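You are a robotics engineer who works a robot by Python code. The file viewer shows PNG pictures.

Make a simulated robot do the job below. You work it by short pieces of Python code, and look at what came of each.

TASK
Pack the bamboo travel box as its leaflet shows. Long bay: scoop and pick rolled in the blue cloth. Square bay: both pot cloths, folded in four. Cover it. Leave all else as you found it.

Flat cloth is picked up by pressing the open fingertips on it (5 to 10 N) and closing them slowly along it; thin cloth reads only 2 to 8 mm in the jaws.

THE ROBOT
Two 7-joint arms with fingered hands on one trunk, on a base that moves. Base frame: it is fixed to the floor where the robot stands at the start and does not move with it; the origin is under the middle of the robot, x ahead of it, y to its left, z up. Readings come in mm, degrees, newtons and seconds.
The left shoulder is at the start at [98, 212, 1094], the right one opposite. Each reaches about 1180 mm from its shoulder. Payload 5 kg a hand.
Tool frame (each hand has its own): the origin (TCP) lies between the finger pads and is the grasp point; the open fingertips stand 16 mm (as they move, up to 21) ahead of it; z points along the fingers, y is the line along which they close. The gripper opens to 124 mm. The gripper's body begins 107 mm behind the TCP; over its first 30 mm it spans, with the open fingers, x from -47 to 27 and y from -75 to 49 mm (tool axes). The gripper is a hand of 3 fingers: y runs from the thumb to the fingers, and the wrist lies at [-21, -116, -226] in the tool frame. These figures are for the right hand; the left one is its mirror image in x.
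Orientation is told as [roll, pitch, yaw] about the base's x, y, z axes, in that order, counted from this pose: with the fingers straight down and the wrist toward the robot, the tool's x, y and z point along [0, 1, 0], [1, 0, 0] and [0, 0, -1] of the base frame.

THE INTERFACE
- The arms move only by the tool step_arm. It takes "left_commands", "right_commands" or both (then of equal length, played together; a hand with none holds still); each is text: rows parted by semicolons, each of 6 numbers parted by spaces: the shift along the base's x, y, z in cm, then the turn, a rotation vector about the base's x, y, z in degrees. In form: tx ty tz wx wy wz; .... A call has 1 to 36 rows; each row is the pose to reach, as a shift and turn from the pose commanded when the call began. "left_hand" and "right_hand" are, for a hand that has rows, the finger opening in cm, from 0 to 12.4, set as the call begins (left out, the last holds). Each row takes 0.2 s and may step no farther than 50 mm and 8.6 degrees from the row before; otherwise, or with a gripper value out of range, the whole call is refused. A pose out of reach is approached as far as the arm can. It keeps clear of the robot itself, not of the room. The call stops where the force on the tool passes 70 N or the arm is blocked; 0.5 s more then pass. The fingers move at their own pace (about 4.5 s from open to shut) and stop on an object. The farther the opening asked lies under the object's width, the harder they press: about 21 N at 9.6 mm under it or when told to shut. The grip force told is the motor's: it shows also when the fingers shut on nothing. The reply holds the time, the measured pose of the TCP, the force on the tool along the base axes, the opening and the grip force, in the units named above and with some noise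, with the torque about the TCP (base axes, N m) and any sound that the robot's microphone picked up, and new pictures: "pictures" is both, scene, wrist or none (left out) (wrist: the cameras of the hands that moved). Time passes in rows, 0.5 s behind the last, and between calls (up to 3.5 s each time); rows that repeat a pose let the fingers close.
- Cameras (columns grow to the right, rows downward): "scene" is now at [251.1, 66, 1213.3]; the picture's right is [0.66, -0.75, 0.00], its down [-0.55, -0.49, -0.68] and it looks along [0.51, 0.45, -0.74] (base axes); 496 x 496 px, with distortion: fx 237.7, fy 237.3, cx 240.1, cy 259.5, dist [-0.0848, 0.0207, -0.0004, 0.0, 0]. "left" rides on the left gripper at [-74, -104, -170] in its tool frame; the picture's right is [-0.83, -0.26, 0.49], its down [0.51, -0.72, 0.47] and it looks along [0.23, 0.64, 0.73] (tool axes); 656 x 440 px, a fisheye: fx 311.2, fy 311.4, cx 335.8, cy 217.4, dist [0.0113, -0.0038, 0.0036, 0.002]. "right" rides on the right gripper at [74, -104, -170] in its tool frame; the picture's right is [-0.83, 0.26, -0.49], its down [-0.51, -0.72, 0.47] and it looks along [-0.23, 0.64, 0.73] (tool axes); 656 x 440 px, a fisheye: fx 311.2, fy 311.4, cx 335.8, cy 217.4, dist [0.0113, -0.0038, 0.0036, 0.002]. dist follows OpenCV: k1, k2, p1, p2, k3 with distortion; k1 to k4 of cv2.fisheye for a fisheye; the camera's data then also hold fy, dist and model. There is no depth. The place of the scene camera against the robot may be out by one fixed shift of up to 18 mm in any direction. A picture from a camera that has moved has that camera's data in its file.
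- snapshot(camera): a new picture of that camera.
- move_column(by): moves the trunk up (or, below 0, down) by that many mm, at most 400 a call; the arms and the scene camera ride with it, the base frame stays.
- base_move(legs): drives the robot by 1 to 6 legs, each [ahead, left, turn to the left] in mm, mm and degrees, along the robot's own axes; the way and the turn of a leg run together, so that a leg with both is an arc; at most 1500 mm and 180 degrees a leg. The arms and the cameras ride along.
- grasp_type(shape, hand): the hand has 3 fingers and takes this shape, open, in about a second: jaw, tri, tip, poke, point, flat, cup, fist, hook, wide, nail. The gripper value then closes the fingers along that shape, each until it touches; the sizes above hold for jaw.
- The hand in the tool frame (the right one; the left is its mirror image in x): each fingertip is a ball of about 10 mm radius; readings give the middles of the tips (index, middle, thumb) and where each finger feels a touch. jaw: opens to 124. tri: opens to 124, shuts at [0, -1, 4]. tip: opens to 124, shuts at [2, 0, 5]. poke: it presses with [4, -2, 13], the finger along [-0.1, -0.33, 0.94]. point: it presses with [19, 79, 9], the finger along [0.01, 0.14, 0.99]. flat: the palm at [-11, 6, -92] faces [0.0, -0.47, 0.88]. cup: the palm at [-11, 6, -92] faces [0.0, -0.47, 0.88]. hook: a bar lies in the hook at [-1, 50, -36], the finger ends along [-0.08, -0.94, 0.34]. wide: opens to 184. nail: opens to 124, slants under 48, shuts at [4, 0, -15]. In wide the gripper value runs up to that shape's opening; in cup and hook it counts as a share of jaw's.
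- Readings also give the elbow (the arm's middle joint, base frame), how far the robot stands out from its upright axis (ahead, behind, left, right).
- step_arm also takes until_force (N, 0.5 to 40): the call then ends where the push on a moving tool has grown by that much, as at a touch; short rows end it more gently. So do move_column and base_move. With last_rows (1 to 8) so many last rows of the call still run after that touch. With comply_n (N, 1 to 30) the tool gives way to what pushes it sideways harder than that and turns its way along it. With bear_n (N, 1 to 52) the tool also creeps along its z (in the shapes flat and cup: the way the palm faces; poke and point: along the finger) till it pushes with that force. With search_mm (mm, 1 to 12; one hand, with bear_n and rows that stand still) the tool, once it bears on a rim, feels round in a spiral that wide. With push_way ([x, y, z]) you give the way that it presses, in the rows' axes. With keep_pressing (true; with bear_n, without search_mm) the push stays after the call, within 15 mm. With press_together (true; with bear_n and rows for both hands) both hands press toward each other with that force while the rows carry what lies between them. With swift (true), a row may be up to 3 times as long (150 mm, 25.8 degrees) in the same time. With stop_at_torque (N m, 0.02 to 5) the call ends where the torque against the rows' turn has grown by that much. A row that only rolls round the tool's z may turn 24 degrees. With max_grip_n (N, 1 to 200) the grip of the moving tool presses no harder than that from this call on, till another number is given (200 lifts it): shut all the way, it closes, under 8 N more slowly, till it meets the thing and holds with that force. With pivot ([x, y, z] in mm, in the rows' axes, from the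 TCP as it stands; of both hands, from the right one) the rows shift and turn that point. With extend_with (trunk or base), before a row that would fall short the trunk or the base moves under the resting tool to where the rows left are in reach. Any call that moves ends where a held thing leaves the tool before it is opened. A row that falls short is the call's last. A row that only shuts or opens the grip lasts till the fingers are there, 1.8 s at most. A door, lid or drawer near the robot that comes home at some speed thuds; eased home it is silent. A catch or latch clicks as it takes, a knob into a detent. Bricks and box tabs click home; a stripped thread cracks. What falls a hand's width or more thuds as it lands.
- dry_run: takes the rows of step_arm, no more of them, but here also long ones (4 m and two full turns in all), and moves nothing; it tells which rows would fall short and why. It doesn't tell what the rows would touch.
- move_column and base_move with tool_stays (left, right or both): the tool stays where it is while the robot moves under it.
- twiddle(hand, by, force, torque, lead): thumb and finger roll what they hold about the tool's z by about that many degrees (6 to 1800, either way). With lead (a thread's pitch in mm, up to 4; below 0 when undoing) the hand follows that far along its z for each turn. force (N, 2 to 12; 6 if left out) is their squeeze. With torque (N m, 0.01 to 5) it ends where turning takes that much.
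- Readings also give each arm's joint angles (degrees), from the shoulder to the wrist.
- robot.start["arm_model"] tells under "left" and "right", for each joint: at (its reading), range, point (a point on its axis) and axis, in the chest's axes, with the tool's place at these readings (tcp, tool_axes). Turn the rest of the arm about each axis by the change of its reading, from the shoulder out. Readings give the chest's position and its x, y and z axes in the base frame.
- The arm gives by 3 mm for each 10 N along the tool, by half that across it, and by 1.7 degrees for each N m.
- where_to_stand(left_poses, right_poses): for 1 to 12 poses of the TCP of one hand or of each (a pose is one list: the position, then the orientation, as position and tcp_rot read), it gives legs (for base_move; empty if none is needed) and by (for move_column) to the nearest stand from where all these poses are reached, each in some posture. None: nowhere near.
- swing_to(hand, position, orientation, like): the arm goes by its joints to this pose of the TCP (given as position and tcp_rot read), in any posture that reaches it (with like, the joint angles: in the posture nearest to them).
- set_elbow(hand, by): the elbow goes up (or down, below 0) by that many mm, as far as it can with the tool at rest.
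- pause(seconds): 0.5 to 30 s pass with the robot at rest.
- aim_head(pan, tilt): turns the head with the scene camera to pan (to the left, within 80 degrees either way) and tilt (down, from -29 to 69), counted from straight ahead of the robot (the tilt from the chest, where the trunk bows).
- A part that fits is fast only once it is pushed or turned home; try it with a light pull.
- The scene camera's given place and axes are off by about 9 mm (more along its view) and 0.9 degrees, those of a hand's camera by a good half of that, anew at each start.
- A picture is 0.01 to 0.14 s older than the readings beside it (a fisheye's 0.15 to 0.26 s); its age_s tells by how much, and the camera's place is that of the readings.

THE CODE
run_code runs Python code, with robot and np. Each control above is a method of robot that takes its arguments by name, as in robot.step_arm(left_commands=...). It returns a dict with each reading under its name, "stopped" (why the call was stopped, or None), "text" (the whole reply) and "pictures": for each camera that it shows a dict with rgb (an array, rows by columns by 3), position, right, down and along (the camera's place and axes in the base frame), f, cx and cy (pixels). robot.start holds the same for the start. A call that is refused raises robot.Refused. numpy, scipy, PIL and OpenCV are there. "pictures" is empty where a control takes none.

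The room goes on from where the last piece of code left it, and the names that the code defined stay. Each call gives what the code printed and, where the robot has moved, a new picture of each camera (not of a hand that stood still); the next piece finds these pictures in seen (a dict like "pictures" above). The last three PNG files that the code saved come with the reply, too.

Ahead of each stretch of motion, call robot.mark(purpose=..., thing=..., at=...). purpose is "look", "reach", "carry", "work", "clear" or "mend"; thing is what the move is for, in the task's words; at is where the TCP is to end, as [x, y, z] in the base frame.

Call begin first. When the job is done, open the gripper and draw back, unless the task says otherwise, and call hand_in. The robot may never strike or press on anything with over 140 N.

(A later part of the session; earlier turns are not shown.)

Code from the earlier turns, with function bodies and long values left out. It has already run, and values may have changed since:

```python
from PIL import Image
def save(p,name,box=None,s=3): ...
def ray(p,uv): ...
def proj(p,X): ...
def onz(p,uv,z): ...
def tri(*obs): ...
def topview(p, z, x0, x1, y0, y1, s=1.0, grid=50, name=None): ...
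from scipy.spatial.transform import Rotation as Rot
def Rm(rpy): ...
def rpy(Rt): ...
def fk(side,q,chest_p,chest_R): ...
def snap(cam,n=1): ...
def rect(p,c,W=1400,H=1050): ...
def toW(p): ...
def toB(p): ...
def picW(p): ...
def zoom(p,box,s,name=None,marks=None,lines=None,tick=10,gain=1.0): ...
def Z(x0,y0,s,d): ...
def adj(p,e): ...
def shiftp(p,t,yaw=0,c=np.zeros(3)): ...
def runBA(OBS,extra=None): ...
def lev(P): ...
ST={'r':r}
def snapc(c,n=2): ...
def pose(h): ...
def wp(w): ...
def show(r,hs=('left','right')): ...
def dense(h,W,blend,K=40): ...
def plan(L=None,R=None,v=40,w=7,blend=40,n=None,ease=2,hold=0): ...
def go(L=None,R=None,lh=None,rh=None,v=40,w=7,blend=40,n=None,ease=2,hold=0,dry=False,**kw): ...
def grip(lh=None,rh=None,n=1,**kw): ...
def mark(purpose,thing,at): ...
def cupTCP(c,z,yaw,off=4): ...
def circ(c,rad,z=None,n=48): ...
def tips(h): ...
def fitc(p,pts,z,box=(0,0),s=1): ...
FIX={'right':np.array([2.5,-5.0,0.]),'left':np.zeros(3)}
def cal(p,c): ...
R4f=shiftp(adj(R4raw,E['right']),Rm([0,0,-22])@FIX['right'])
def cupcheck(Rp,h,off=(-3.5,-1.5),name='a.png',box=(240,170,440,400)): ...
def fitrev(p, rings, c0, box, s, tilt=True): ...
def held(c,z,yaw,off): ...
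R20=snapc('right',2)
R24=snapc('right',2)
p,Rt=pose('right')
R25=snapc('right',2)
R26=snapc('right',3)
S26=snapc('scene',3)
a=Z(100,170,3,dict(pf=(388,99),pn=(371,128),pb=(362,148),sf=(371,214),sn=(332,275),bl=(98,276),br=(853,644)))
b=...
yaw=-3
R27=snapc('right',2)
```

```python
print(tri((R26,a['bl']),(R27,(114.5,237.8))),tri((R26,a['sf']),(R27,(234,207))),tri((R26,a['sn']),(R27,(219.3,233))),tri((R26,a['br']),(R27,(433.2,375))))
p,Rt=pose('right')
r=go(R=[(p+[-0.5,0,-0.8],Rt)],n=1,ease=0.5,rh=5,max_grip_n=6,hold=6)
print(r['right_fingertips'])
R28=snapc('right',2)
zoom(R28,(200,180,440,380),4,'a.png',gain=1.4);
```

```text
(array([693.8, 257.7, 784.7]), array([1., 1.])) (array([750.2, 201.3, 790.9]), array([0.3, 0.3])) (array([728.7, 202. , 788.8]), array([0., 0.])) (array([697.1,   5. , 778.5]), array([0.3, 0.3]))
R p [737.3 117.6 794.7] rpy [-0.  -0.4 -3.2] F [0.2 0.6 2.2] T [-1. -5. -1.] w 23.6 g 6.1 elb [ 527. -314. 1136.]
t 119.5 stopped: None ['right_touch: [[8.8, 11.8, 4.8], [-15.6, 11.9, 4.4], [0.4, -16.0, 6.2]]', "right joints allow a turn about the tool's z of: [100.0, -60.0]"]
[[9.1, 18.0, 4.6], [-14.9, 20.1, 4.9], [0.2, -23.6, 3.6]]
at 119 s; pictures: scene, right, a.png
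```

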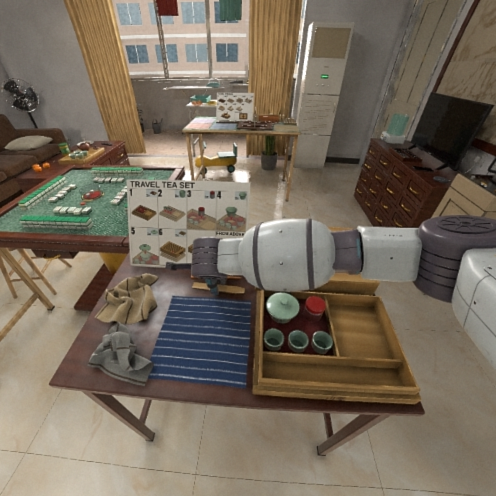

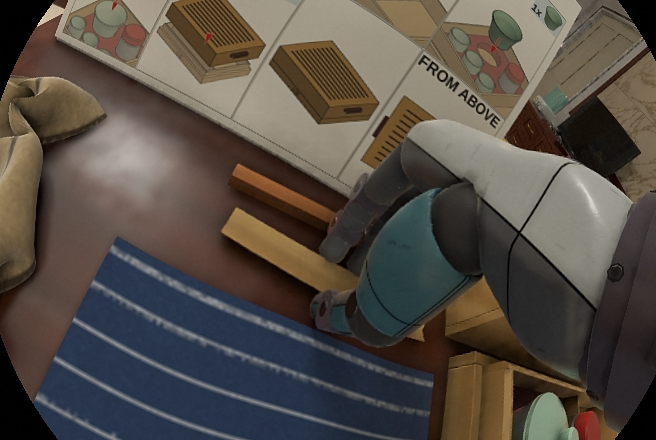

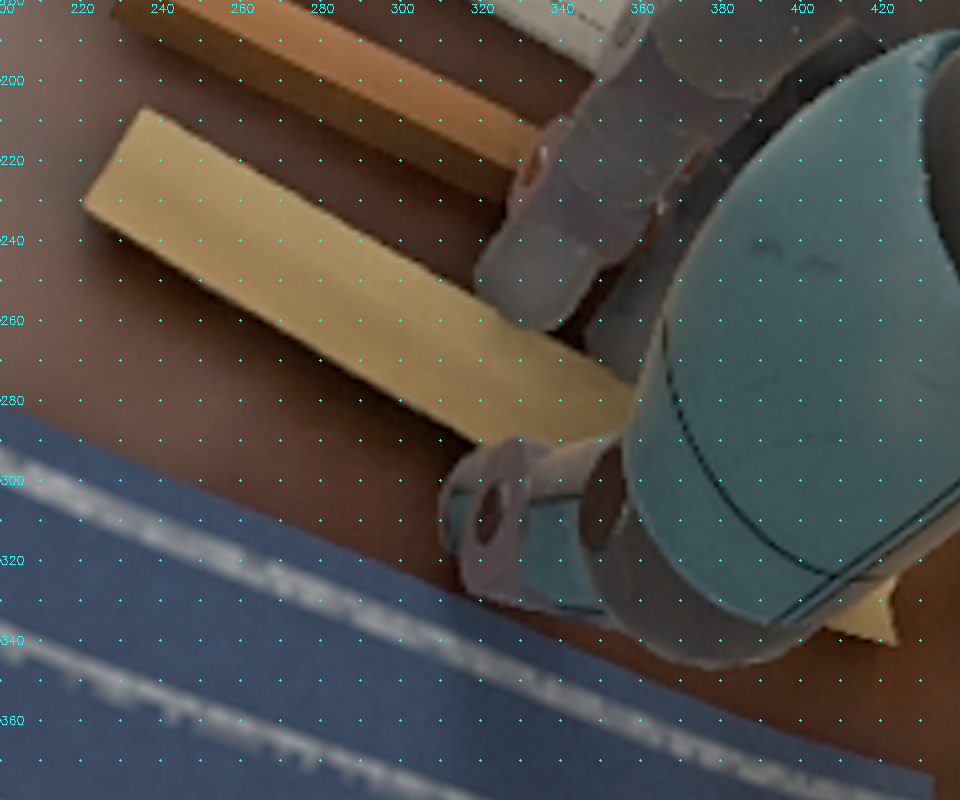

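```python
p,Rt=pose('right')
mark('carry','scoop',[609,132,798])
go(R=[(p+[0,0,28],Rt),[610,132,825,0,0,0],[609,132,808,0,0,0]],v=[10,28,12],blend=14,ease=1.5)
go(R=[[609,132,792,0,0,0]],v=4,ease=1,until_force=2)
R29=snapc('right',2)
zoom(R29,(100,100,480,420),2.5,'a.png',gain=1.4);
```

```text
R p [608.5 132.7 806.9] rpy [ 0.3  0.1 -0.1] F [ 0.2  0.3 -0.2] T [-5.  1. -2.] w 23.4 g 6.0 elb [ 524. -321. 1130.]
t 121.9 stopped: None ['right_touch: [[9.0, 11.9, 6.0], [-15.8, 13.1, 6.3], [0.0, -15.5, 5.1]]', "right joints allow a turn about the tool's z of: [80.0, -70.0]"]
R p [609.6 132.2 796.1] rpy [-0.2  0.1  0.4] F [-0.3  0.1  0.7] T [0. 1. 2.] w 23.7 g 5.9 elb [ 523. -320. 1123.]
t 123.5 stopped: stopped in row 5 (right hand): the force on the tool changed by as much as was asked; the commanded pose now lies on the row's line, as far along as the tool got ['right_touch: [[9.2, 10.7, 5.7], [-15.8, 10.7, 5.4], [0.2, -14.9, 5.4]]', "right joints allow a turn about the tool's z of: [80.0, -70.0]", "stopped in row 5 (right hand): the force on the tool changed by as much as was asked; the commanded pose now lies on the row's line, as far along as the tool got"]
at 124 s; pictures: scene, right, a.png
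```

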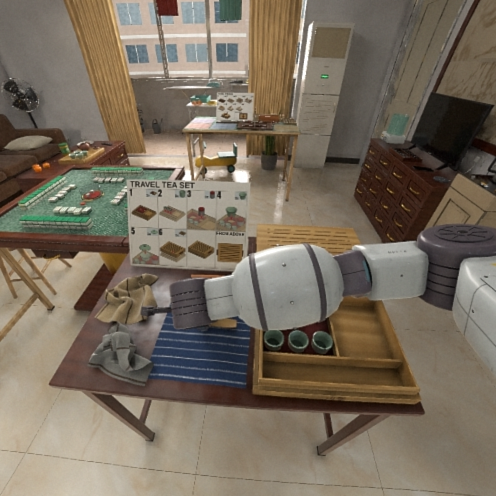

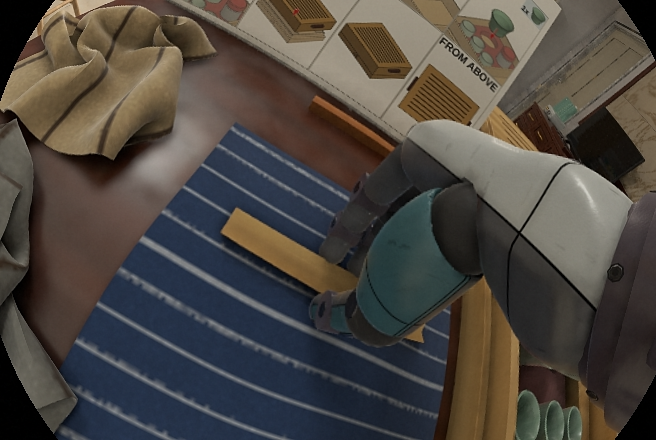

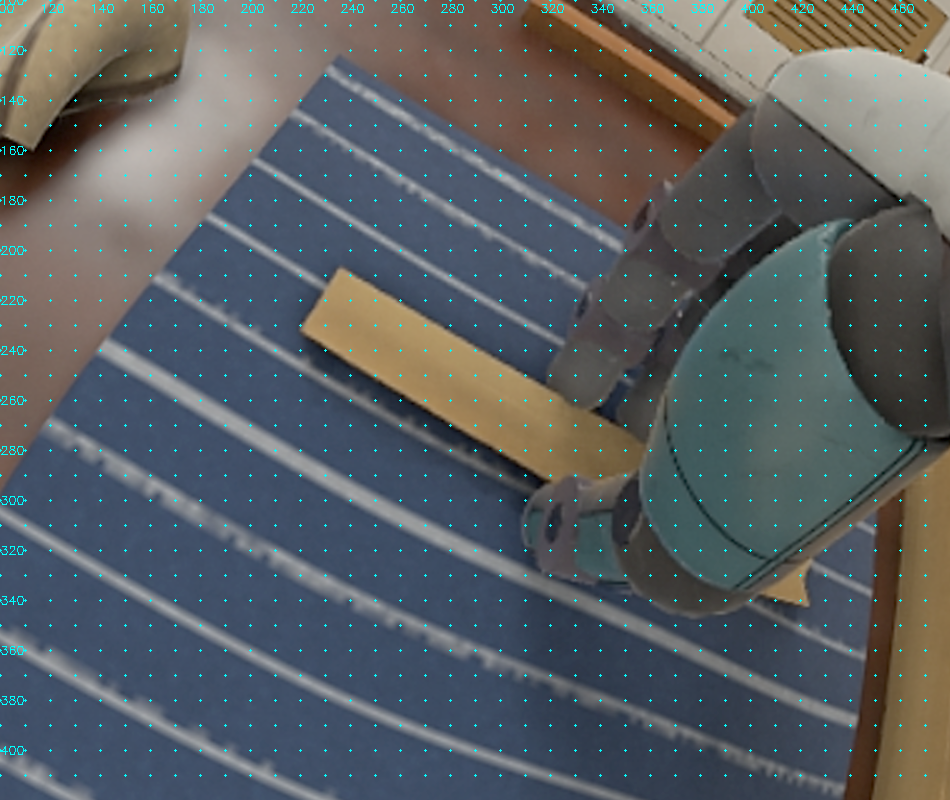

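```python
p,Rt=pose('right')
mark('clear','scoop',p+[0,0,25])
go(R=[(p+[0,0,1],Rt),(p+[0,0,5],Rt),(p+[2,0,24],Rt)],v=[0.5,4,14],blend=0,ease=0.5,rh=32)
mark('reach','pick',[783.5,143,795])
go(R=[[640,135,835,0,0,0],[775,143,835,0,0,0],[783,143,812,0,0,0]],v=[30,34,12],blend=18,rh=26)
R30=snapc('right',2)
zoom(R30,(200,160,440,380),4,'a.png',gain=1.4,marks=tips('right'),lines=[[[789,215,790],[777,215,790],[777,120,790],[789,120,790]]]);
print(onz(R30,(250,250),790))
topview(R30,790,720,860,60,260,5,grid=20,name='b.png');
```

```text
R p [610.9 131.9 820.1] rpy [-0.2  0.1  0.4] F [ 0.1  0.5 -0.1] T [-6.  0. -2.] w 31.9 g 0.0 elb [ 525. -323. 1133.]
t 125.8 stopped: None ["right joints allow a turn about the tool's z of: [80.0, -70.0]"]
R p [783.6 143.  811.6] rpy [0. 0. 0.] F [ 0.1 -0.   0.2] T [1. 1. 1.] w 26.2 g 0.0 elb [ 534. -287. 1142.]
t 127.9 stopped: None ["right joints allow a turn about the tool's z of: [130.0, -160.0]"]
[778.8 203.7 790. ]
at 128 s; pictures: scene, right, a.png, b.png
```

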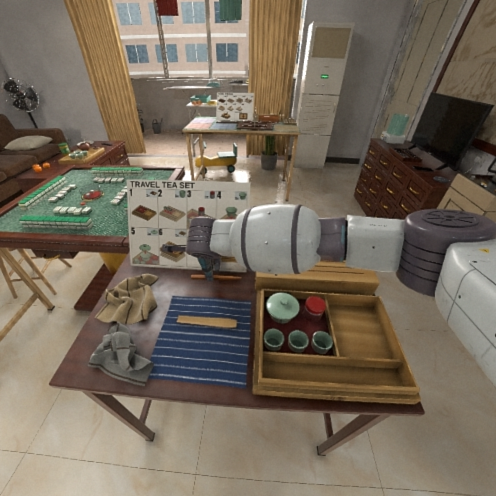

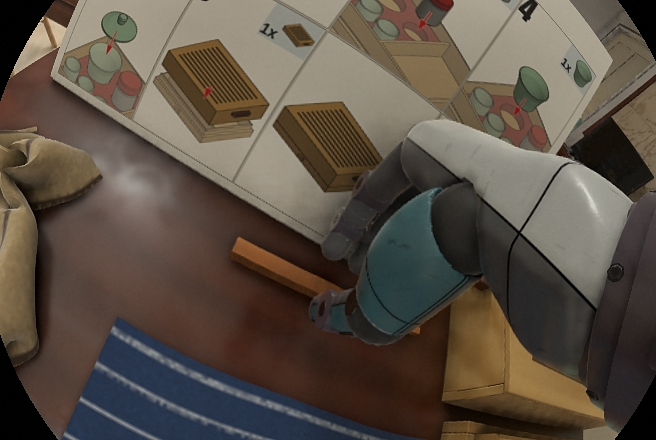

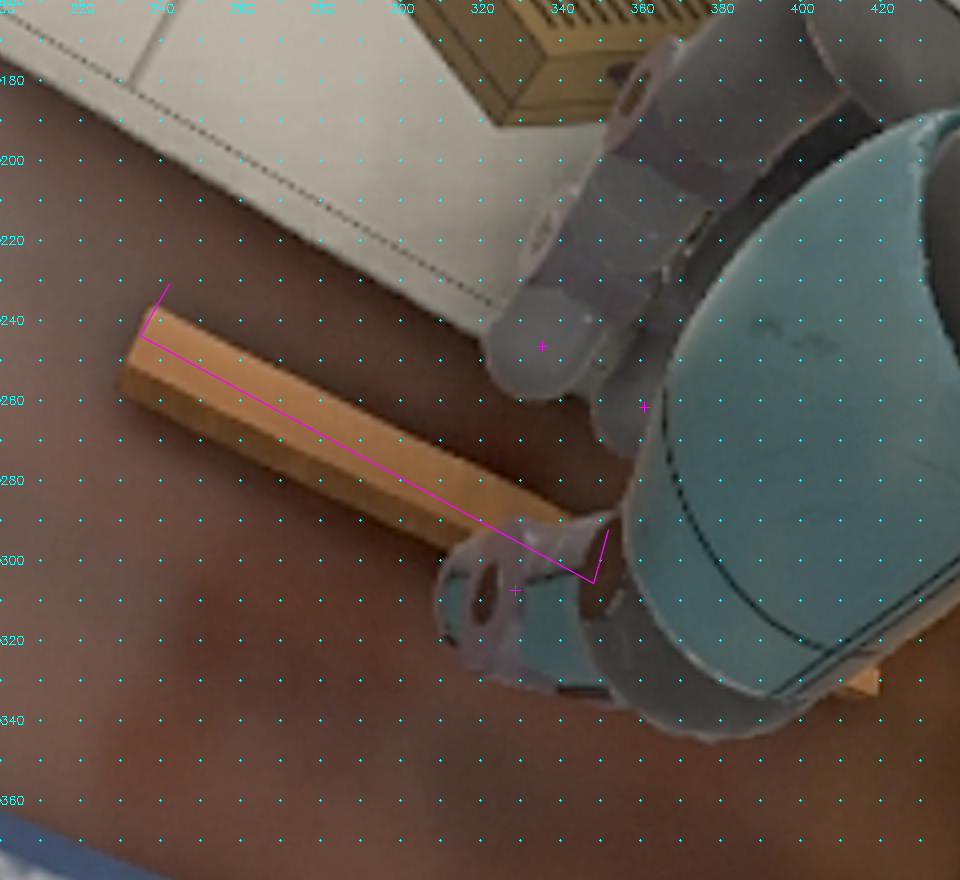

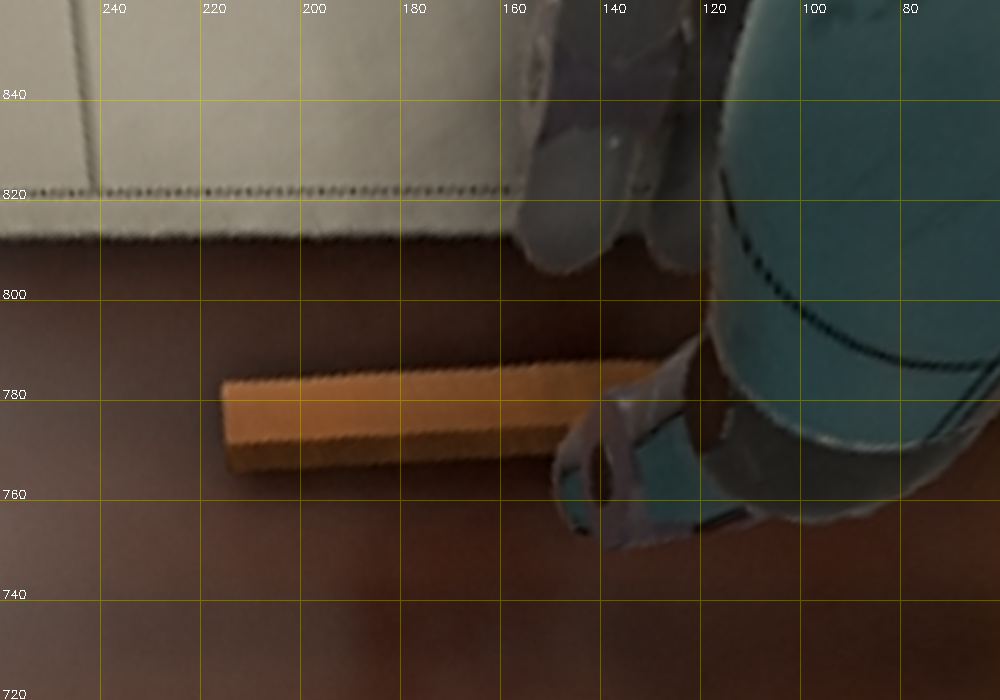

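```python
go(R=[[781.5,143,795.5,0,0,2]],v=6,ease=1,until_force=3)
r=grip(rh=0,max_grip_n=6)
assert 6<r['right_gripper_width']<16
p,Rt=pose('right')
mark('carry','pick',[608,146,806])
go(R=[(p+[-3,0,30],Rt),[612,146,835,0,0,0],[608.5,146,818,0,0,0]],v=[10,28,10],blend=14,ease=1.5)
R31=snapc('right',2)
topview(R31,791,560,680,30,260,4,grid=20,name='a.png');
```

```text
R p [781.1 143.1 795.7] rpy [0.  0.  1.7] F [0. 0. 0.] T [ 1. -1.  1.] w 26.2 g 0.1 elb [ 532. -288. 1136.]
t 129.2 stopped: None ["right joints allow a turn about the tool's z of: [130.0, -160.0]"]
R p [781.1 142.9 795.7] rpy [0.  0.  1.7] F [ 0.4 -0.1  0.1] T [2. 6. 2.] w 7.3 g 5.9 elb [ 532. -288. 1136.]
t 130.5 stopped: None ['right_touch: [[8.2, 5.0, 5.1], [-16.2, 6.2, 5.9], [1.3, -6.6, 5.0]]', "right joints allow a turn about the tool's z of: [130.0, -160.0]"]
R p [608.7 145.6 817.7] rpy [-0.   0.1  0.1] F [0.1 0.1 0.2] T [-2.  4.  0.] w 7.5 g 5.5 elb [ 527. -308. 1132.]
t 133.3 stopped: None ['right_touch: [[8.8, 5.5, 5.4], [-16.4, 6.0, 6.3], [0.8, -7.1, 5.5]]', "right joints allow a turn about the tool's z of: [80.0, -80.0]"]
at 133 s; pictures: scene, right, a.png
```

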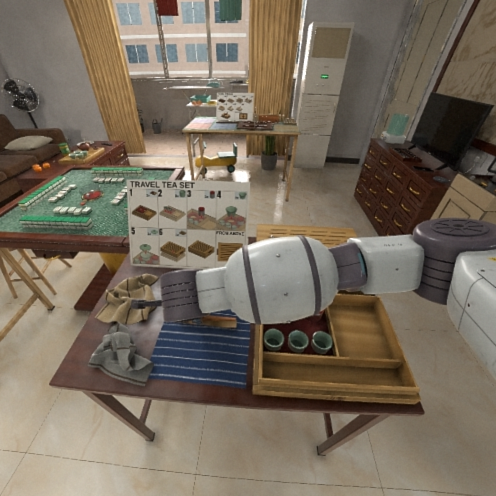

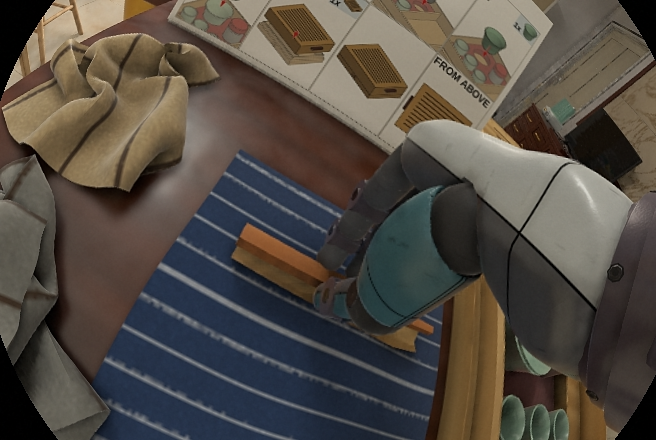

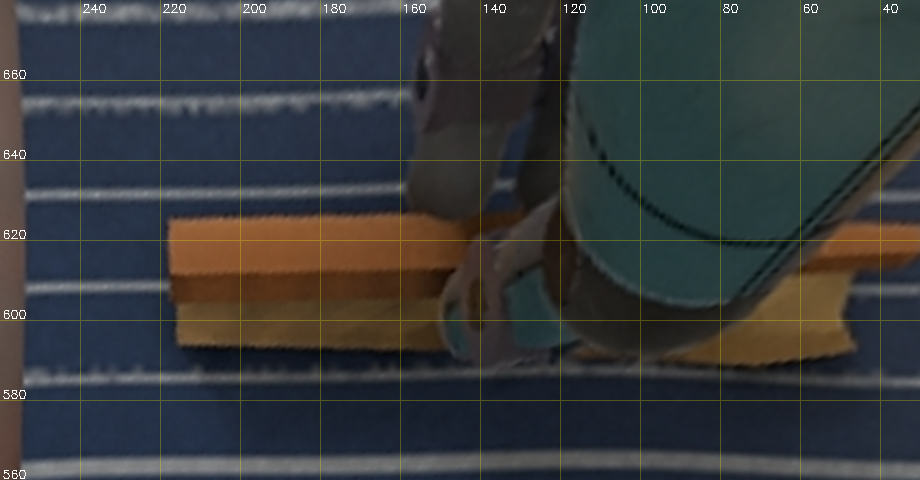

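```python
go(R=[[606,146,799,0,0,0]],v=4,ease=1,until_force=2)
p,Rt=pose('right')
mark('clear','pick',p+[0,0,25])
go(R=[(p+[0,0,0.5],Rt),(p+[0,0,4],Rt),(p+[2,0,26],Rt)],v=[0.25,4,14],blend=0,ease=0.5,rh=24)
mark('reach','blue cloth',[670,45,797])
Lw=[[600,330,1000,0,0,-5],[668,222,880,0,0,-10],[670,218,830,0,0,-10]]
Rw=[[650,70,850,0,0,8],[668,46,845,0,0,10],[670,45,830,0,0,10]]
go(L=Lw,R=Rw,dry=True)
go(L=Lw,R=Rw,v=[42,35,18],lh=24,rh=24,blend=40)
L32=snapc('left',3); R32=snapc('right',3)
print(ST['r']['left_fingertips'])
zoom(L32,(200,150,460,400),4,'a.png',gain=1.3,marks=tips('left'))
a=topview(L32,781,520,760,-10,290,2.5,grid=20); b=topview(R32,781,520,760,-10,290,2.5,grid=20)
Image.fromarray(np.hstack([a,b])).save('b.png')
```

```text
R p [606.9 146.9 806.9] rpy [-0.   0.1  0.1] F [ 0.1 -0.2  0.5] T [3. 4. 3.] w 7.6 g 6.2 elb [ 525. -307. 1123.]
t 134.9 stopped: stopped in row 6 (right hand): the force on the tool changed by as much as was asked; the commanded pose now lies on the row's line, as far along as the tool got ['right_touch: [[7.9, 5.4, 6.1], [-16.0, 6.2, 4.9], [1.7, -6.5, 5.6]]', "right joints allow a turn about the tool's z of: [80.0, -80.0]", "stopped in row 6 (right hand): the force on the tool changed by as much as was asked; the commanded pose now lies on the row's line, as far along as the tool got"]
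R p [608.6 146.7 832.6] rpy [-0.   0.1  0.1] F [-0.5  0.2 -0.1] T [-3. -9. -2.] w 23.2 g 0.1 elb [ 527. -310. 1134.]
t 137.4 stopped: None ["right joints allow a turn about the tool's z of: [80.0, -80.0]"]
DRY [16, 16] every row is in reach
left fingertips at the last pose, as now bent (base frame): [[969.0, 555.0, 826.0], [994.0, 556.0, 825.0], [973.0, 698.0, 828.0]]
right fingertips at the last pose, as now bent (base frame): [[822.0, 574.0, 825.0], [799.0, 564.0, 825.0], [798.0, 612.0, 827.0]]
L p [669.5 218.6 830.3] rpy [ 0.1 -0.1 -9.8] F [ 0.4  0.2 -0.1] T [-5.  7. -4.] w 25.3 g 0.1 elb [239. 543. 940.]
R p [671.   44.7 830.2] rpy [ 0.  -0.1  9.7] F [0.1 0.1 0.1] T [-2.  1.  2.] w 23.2 g 0.0 elb [ 496. -420. 1165.]
t 141.4 stopped: None ["left joints allow a turn about the tool's z of: [220.0, -60.0]", "right joints allow a turn about the tool's z of: [100.0, -60.0]"]
[[-8.4, 20.7, 4.6], [14.5, 23.0, 5.0], [-0.2, -23.6, 2.9]]
at 141 s; pictures: scene, right, left, a.png, b.png
```

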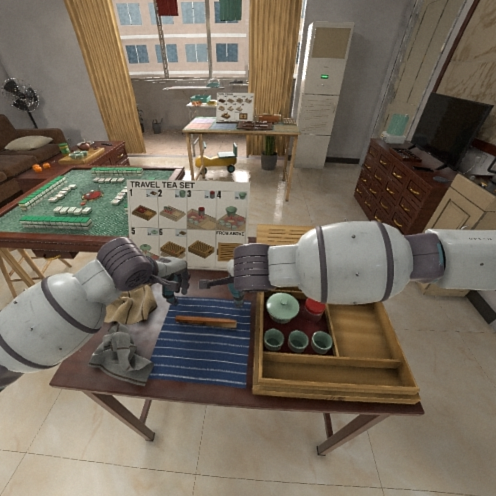

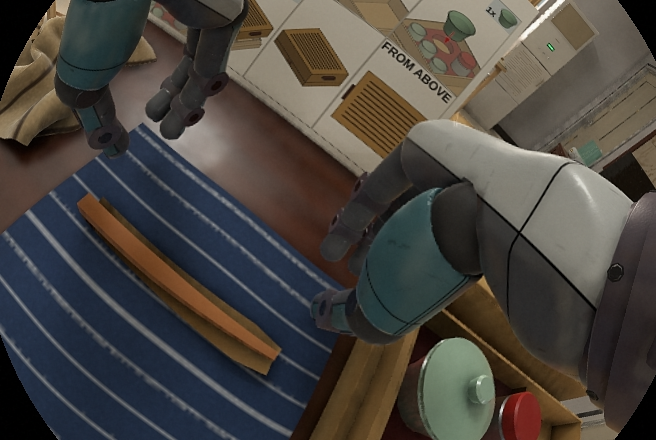

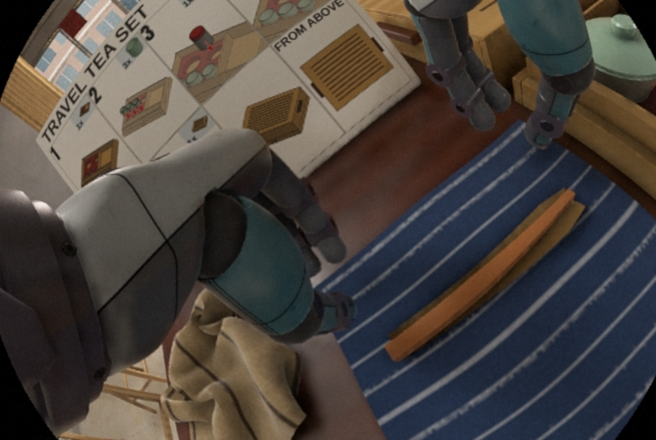

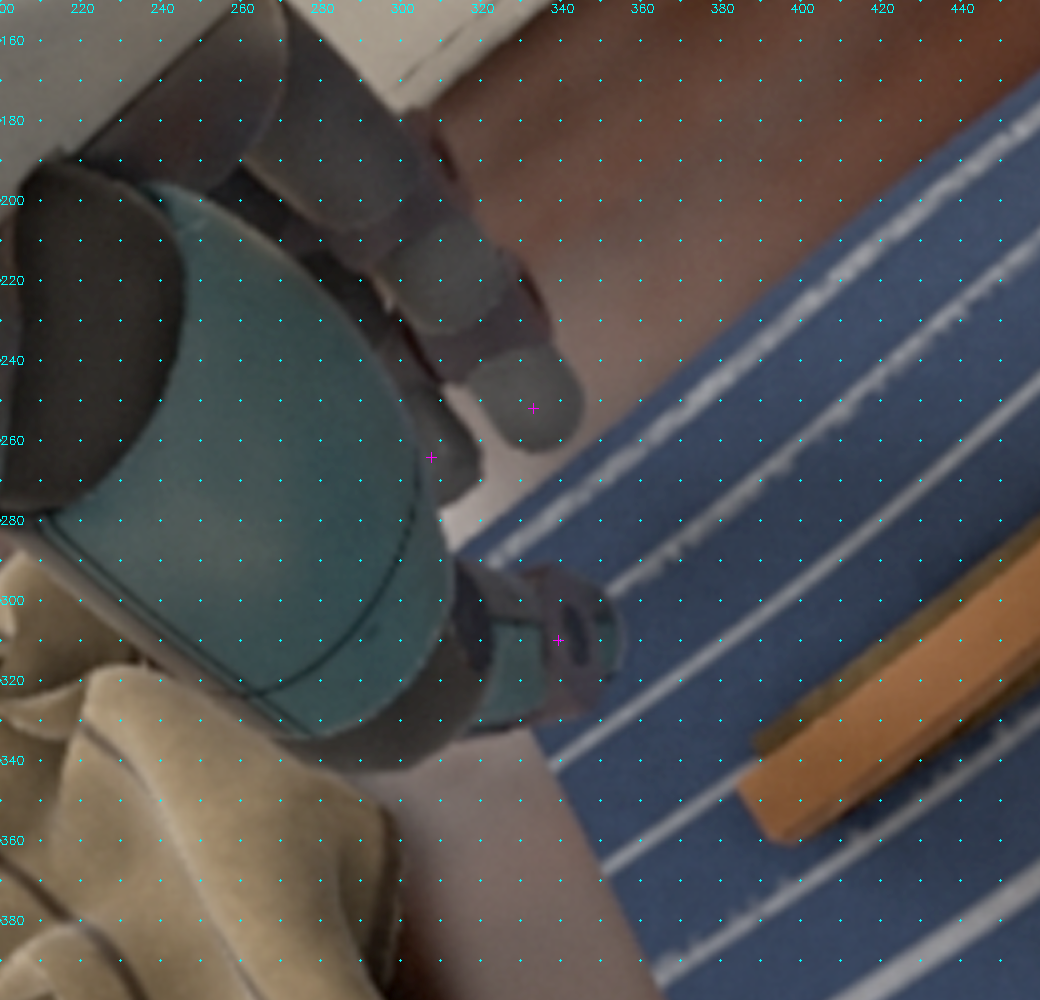

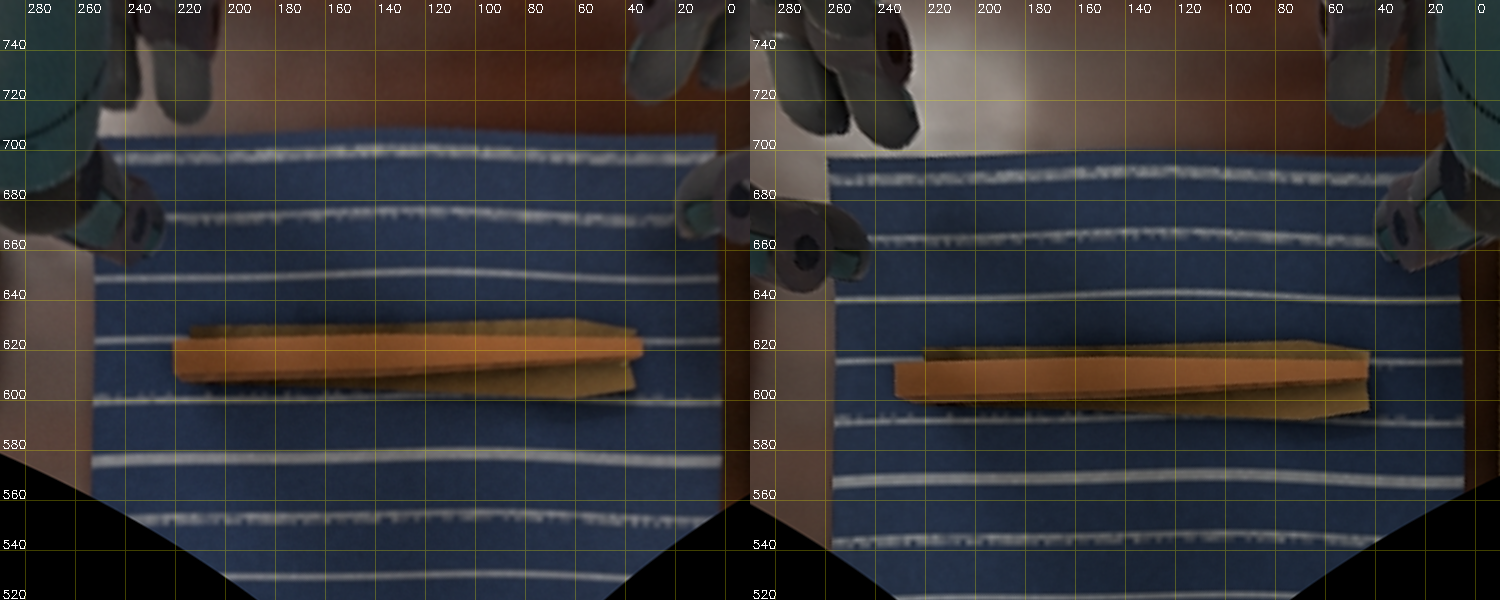

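```python
FIX['left']=np.array([0.,-2.2,0.])
L32=snapc('left',4)
print(ST['r']['left_joint angles'],ST['r']['right_joint angles'])
a=zoom(L32,(560,0,656,120),6,gain=1.3,tick=0); b=zoom(R32,(385,320,550,440),6,gain=1.3,tick=0)
Image.fromarray(np.hstack([a,b])).save('a.png')
a=zoom(L32,(400,0,600,170),3.5,gain=1.5,marks=tips('right')); b=zoom(R32,(50,0,250,170),3.5,gain=1.5,marks=tips('left'))
Image.fromarray(np.hstack([a,b])).save('b.png')
print(onz(L32,np.array([(470,545),(1030,80)])/4+(200,150),781))
```

```text
[50.8, 46.2, -32.2, 119.7, 33.2, -77.2, 34.6] [107.6, 29.8, -103.4, 113.1, 37.0, -71.3, 87.1]
[[701.8 246.7 781. ]
 [705.1  85.8 781. ]]
at 141 s; pictures: a.png, b.png
```

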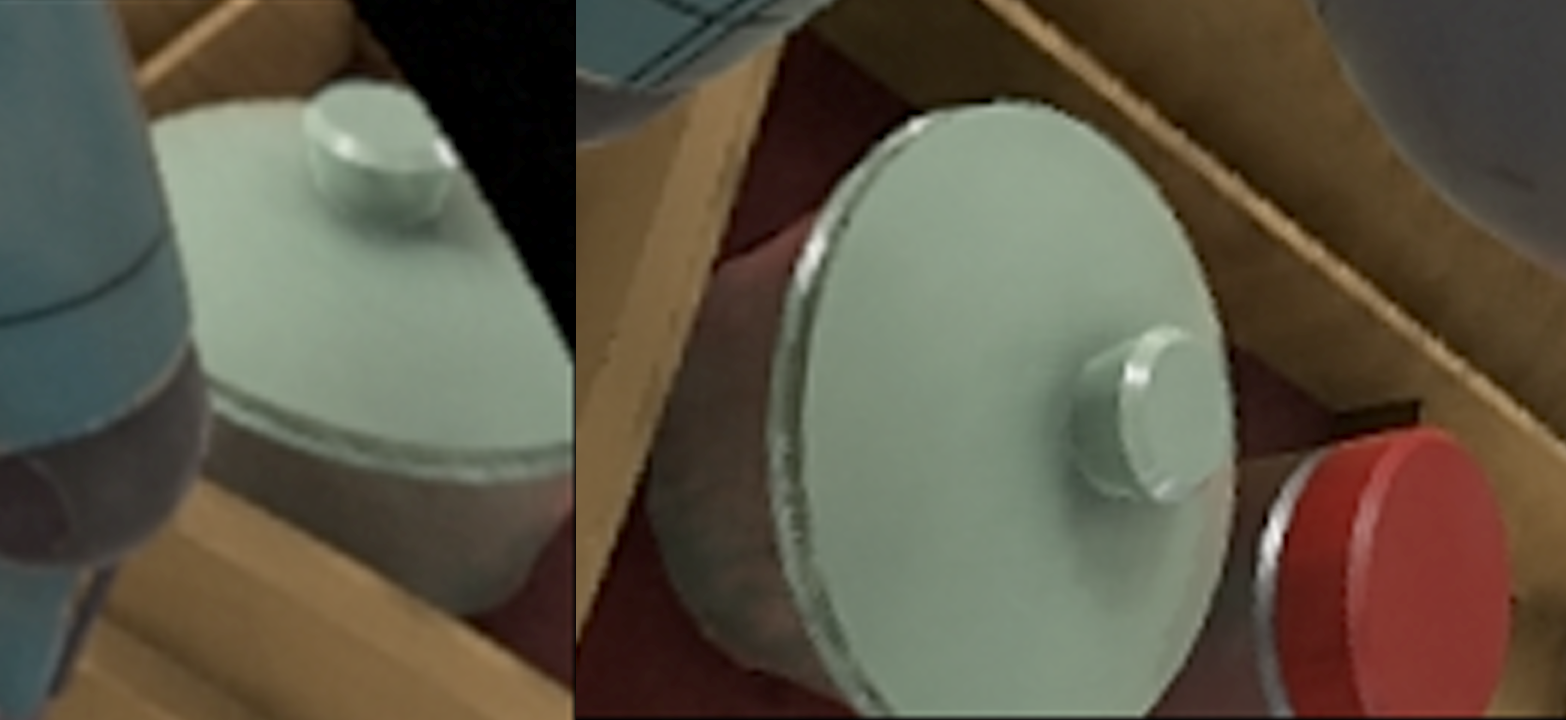

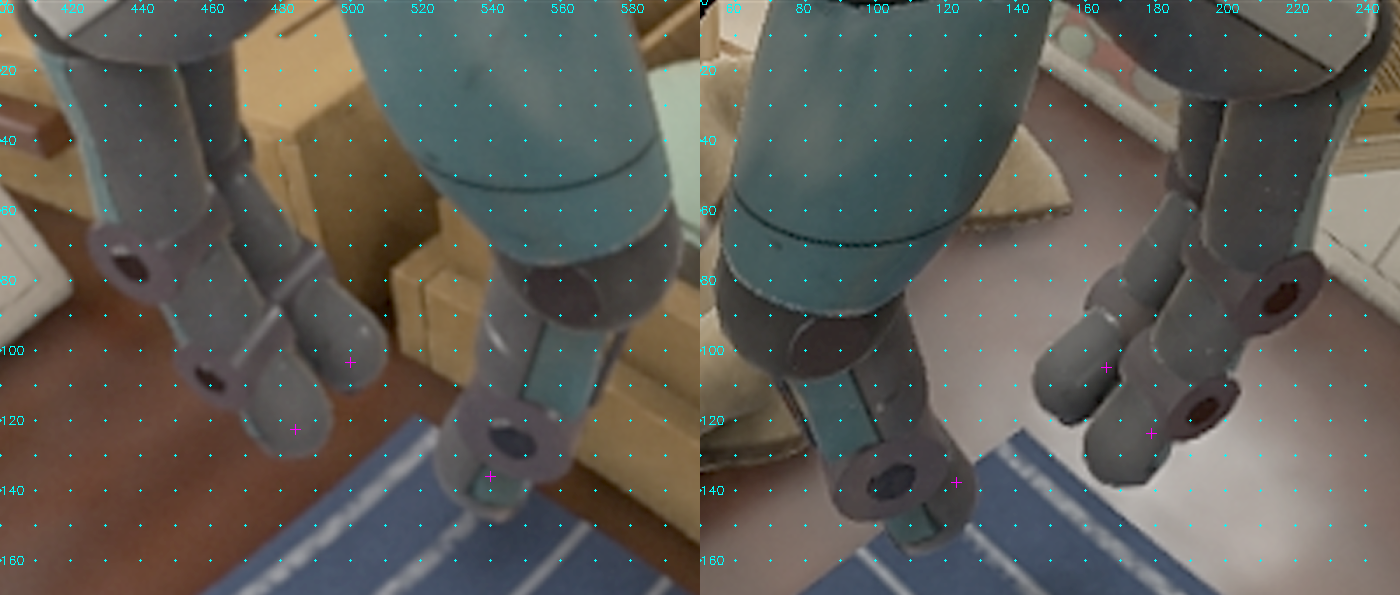

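```python
sh=lambda P:[(x-576,y) for x,y in P]
lr=sh([(805,420),(812,320),(850,210),(920,130),(1000,100),(1090,140),(1170,240),(1225,380),(1237,480),(1220,600),(1175,700),(825,560),(870,690)])
kr=sh([(1117,410),(1135,350),(1175,327),(1210,350),(1228,420),(1205,485),(1165,503),(1130,475)])
br=sh([(768,420),(778,320),(815,225),(870,150),(780,540),(815,650),(850,712)])
print('lid',fitrev(R32,[(44.7,0,lr),(11.3,21,kr)],[642,-81,841],(385,320),6))
print('lid only',fitrev(R32,[(44.7,0,lr)],[642,-81,841],(385,320),6))
for z in (835,838,841): print(z,'bowl',fitc(R32,br,z,(385,320),6),'lid',fitc(R32,lr,z,(385,320),6))
# same fit on the tray, where the lid stood level
l20=[(109,490),(125,400),(200,315),(320,276),(430,295),(520,360),(580,460),(130,620),(200,720),(290,785),(390,807)]
k20=[(372,480),(390,438),(430,423),(480,445),(505,495),(495,540),(455,563),(400,545)]
print('on tray',fitrev(R20,[(44.7,0,l20),(11.3,21,k20)],[857,-150,857],(240,190),5))
l25=[(98,370),(115,280),(180,210),(280,184),(380,215),(450,290),(475,345),(125,480),(200,565),(300,607)]
k25=[(302,355),(320,315),(355,303),(392,325),(405,365),(393,403),(355,417),(318,398)]
b25=[(87,375),(95,310),(135,245),(100,460),(150,545),(220,590)]
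print('R25',fitrev(R25,[(44.7,0,l25),(11.3,21,k25)],[642,-81,841],(240,200),4),fitc(R25,b25,835,(240,200),4))
```

```text
lid (array([640.5, -84. , 842.4,  -0.7,   1.7]), np.float64(1.746585295623125))
lid only (array([637.4, -78.7, 847.9,   1.1,   3.2]), np.float64(0.7046989659733061))
835 bowl (array([643.3, -88.2, 835. ]), np.float64(47.3), np.float64(0.5)) lid (array([644.4, -93.2, 835. ]), np.float64(47.0), np.float64(2.7))
838 bowl (array([641.6, -84.8, 838. ]), np.float64(46.4), np.float64(0.5)) lid (array([642.7, -89.7, 838. ]), np.float64(46.1), np.float64(2.7))
841 bowl (array([640. , -81.5, 841. ]), np.float64(45.5), np.float64(0.5)) lid (array([641. , -86.3, 841. ]), np.float64(45.3), np.float64(2.6))
on tray (array([ 857. , -149.6,  860.5,    0.1,   -1. ]), np.float64(0.8547128799225018))
R25 (array([642.6, -81. , 842.3,  -0.4,  -2.5]), np.float64(0.932350177553677)) (array([642.4, -81.5, 835. ]), np.float64(45.5), np.float64(0.7))
at 141 s; pictures: none, as the robot has not moved
```

```python
go(L=[[677,218,801,0,0,-10]],R=[[671.5,45,800,0,0,10]],v=12,ease=1)
mark('work','blue cloth',[671.5,45,795])
def still(hs,n,**kw):
    a={h+'_commands':'; '.join(['0 0 0 0 0 0']*n) for h in hs}
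    for k,h in (('lh','left'),('rh','right')):
        if k in kw: a[h+'_hand']=kw.pop(k)/10
    r=robot.step_arm(**a,**kw); show(r,hs); return r
B=('left','right')
still(B,4,bear_n=6)
r=still(B,7,bear_n=6,lh=0,rh=0,max_grip_n=14)
def both(name='a.png',n=2,s=3.5):
    global Lp,Rp
    Lp=snapc('left',n); Rp=snapc('right',n)
    Image.fromarray(np.hstack([zoom(Lp,(440,20,640,220),s,gain=1.5,tick=0),zoom(Rp,(30,20,230,220),s,gain=1.5,tick=0)])).save(name)
both()
```

```text
L p [677.6 217.  801.1] rpy [  0.1   0.  -10.4] F [0.4 0.2 0.1] T [-5.  6. -2.] w 25.3 g 0.1 elb [235. 535. 931.]
R p [671.1  45.5 800.2] rpy [ 0.   0.  10.3] F [-0.1 -0.1  0.1] T [ 1. -2.  0.] w 23.2 g 0.1 elb [ 493. -418. 1145.]
t 142.5 stopped: None ["left joints allow a turn about the tool's z of: [210.0, -60.0]", "right joints allow a turn about the tool's z of: [100.0, -50.0]"]
L p [677.2 217.1 800.6] rpy [  0.1  -0.1 -10.4] F [-1.1  0.4  6.2] T [-1. 14. -3.] w 23.1 g 2.2 elb [235. 535. 931.]
R p [670.9  45.7 794.9] rpy [ 0.1 -0.3 10.2] F [-0.1 -0.4  7.8] T [-3. -0. -1.] w 24.4 g 0.1 elb [ 492. -416. 1140.]
t 143.9 stopped: None ['left_touch: [-, -, [-4.2, -26.3, 16.2]]', 'right_touch: [-, -, [4.9, -26.9, 15.2]]', "left joints allow a turn about the tool's z of: [210.0, -60.0]", "right joints allow a turn about the tool's z of: [100.0, -50.0]"]
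L p [677.8 217.3 799.1] rpy [ -0.1  -0.2 -10.3] F [1.4 1.4 8.3] T [-10.   0.  -1.] w 5.4 g 13.7 elb [234. 535. 930.]
R p [670.4  45.9 795.1] rpy [ 0.   0.  10.3] F [-1.5 -0.5  6. ] T [-8. 10.  1.] w 0.0 g 13.7 elb [ 493. -417. 1141.]
t 146.6 stopped: None ["left joints allow a turn about the tool's z of: [210.0, -60.0]", "right joints allow a turn about the tool's z of: [100.0, -50.0]"]
at 147 s; pictures: scene, right, left, a.png
```

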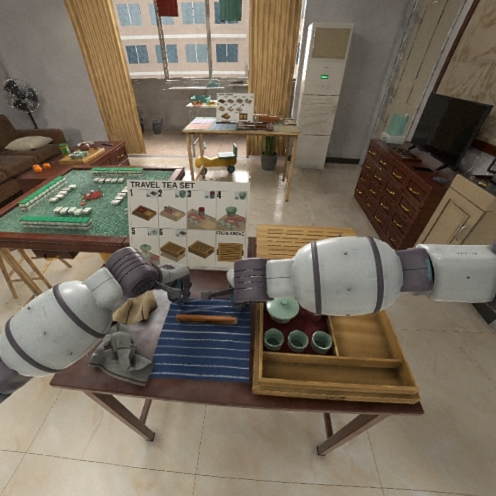

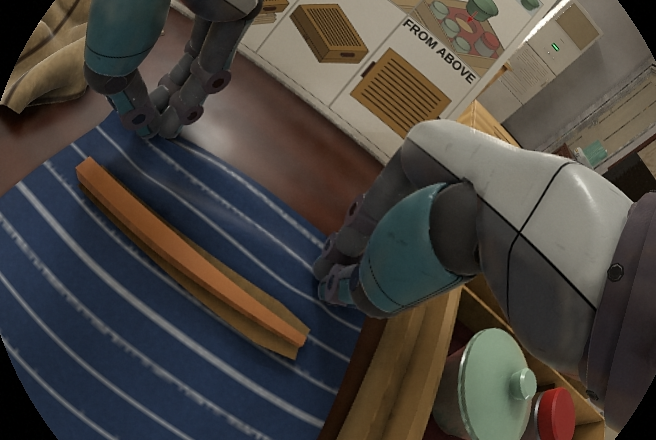

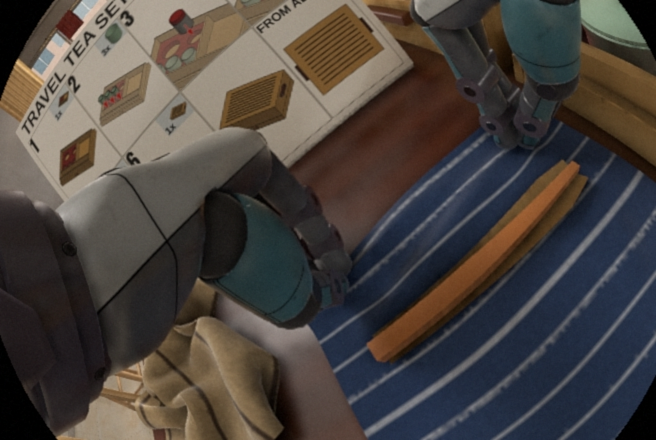

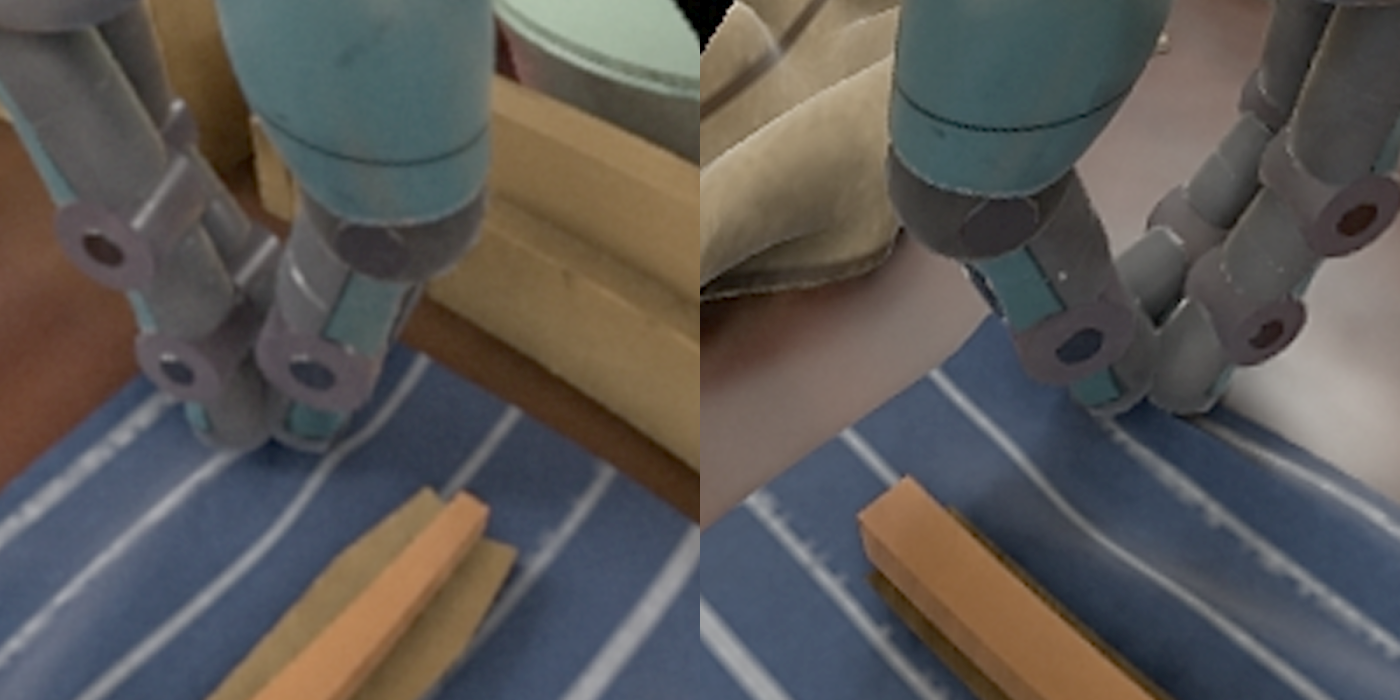

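```python
def rel(h,d,rot=None):
    p,Rt=pose(h); 
    if rot is not None: Rt=Rot.from_rotvec(np.radians(rot)).as_matrix()@Rt
    return (p+np.array(d,float),Rt)
go(L=[rel('left',[-4,0,22])],R=[rel('right',[-4,0,22])],v=7,ease=1)
both()
```

```text
L p [674.  217.8 812.7] rpy [  0.    0.2 -10.3] F [ 0.3  0.4 -0.1] T [-5.  5. -4.] w 0.0 g 6.1 elb [237. 538. 934.]
R p [668.   45.4 810.1] rpy [ 0.   0.  10.2] F [0.2 0.5 0.1] T [-7.  2. -2.] w 0.0 g 13.5 elb [ 492. -421. 1147.]
t 147.8 stopped: stopped in row 4 (left hand): the held thing left the tool; the commanded pose is now the measured one ["left joints allow a turn about the tool's z of: [220.0, -60.0]", "right joints allow a turn about the tool's z of: [100.0, -60.0]", 'stopped in row 4 (left hand): the held thing left the tool; the commanded pose is now the measured one']
at 149 s; pictures: scene, right, left, a.png
```

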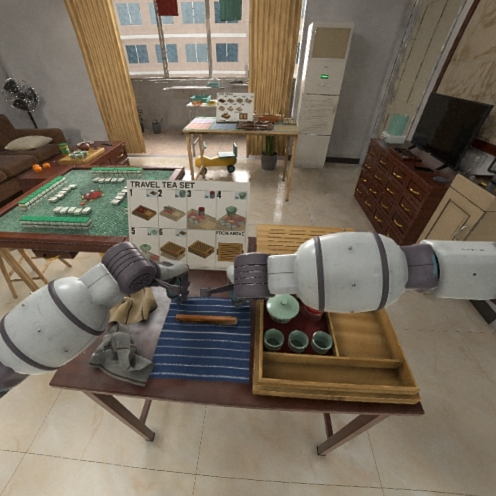

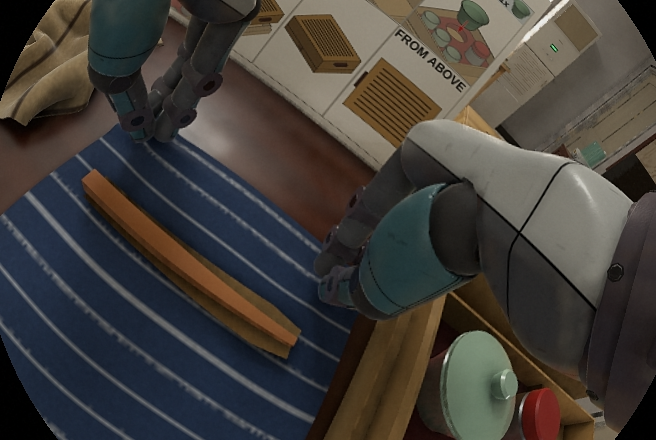

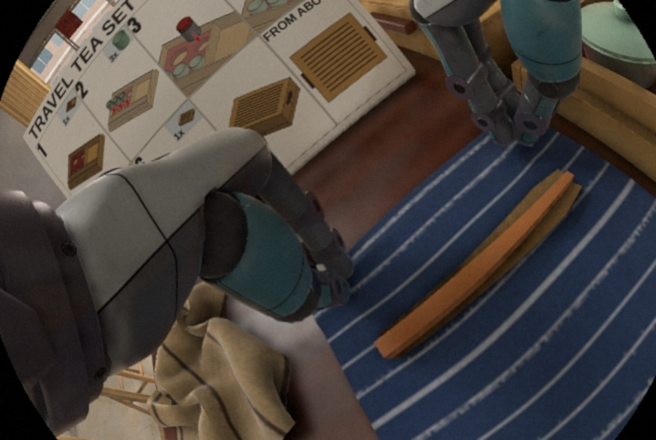

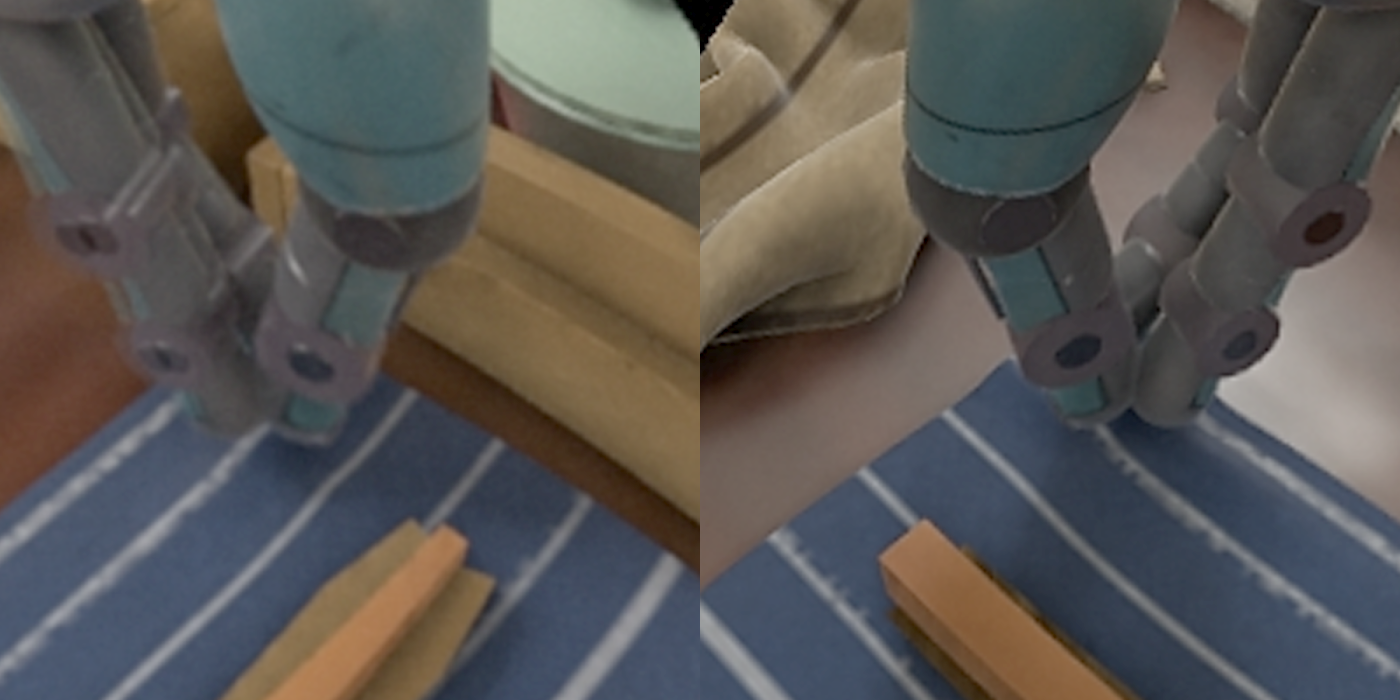

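```python
def tops(z=781,box=(520,760,-10,290),s=2.5,name='b.png',grid=20,gain=1.3):
    im=np.hstack([topview(Lp,z,*box,s,grid=grid),topview(Rp,z,*box,s,grid=grid)])
    Image.fromarray((255*(im/255.)**(1/gain)).astype(np.uint8)).save(name)
tops()
```

```text
at 149 s; pictures: b.png
```

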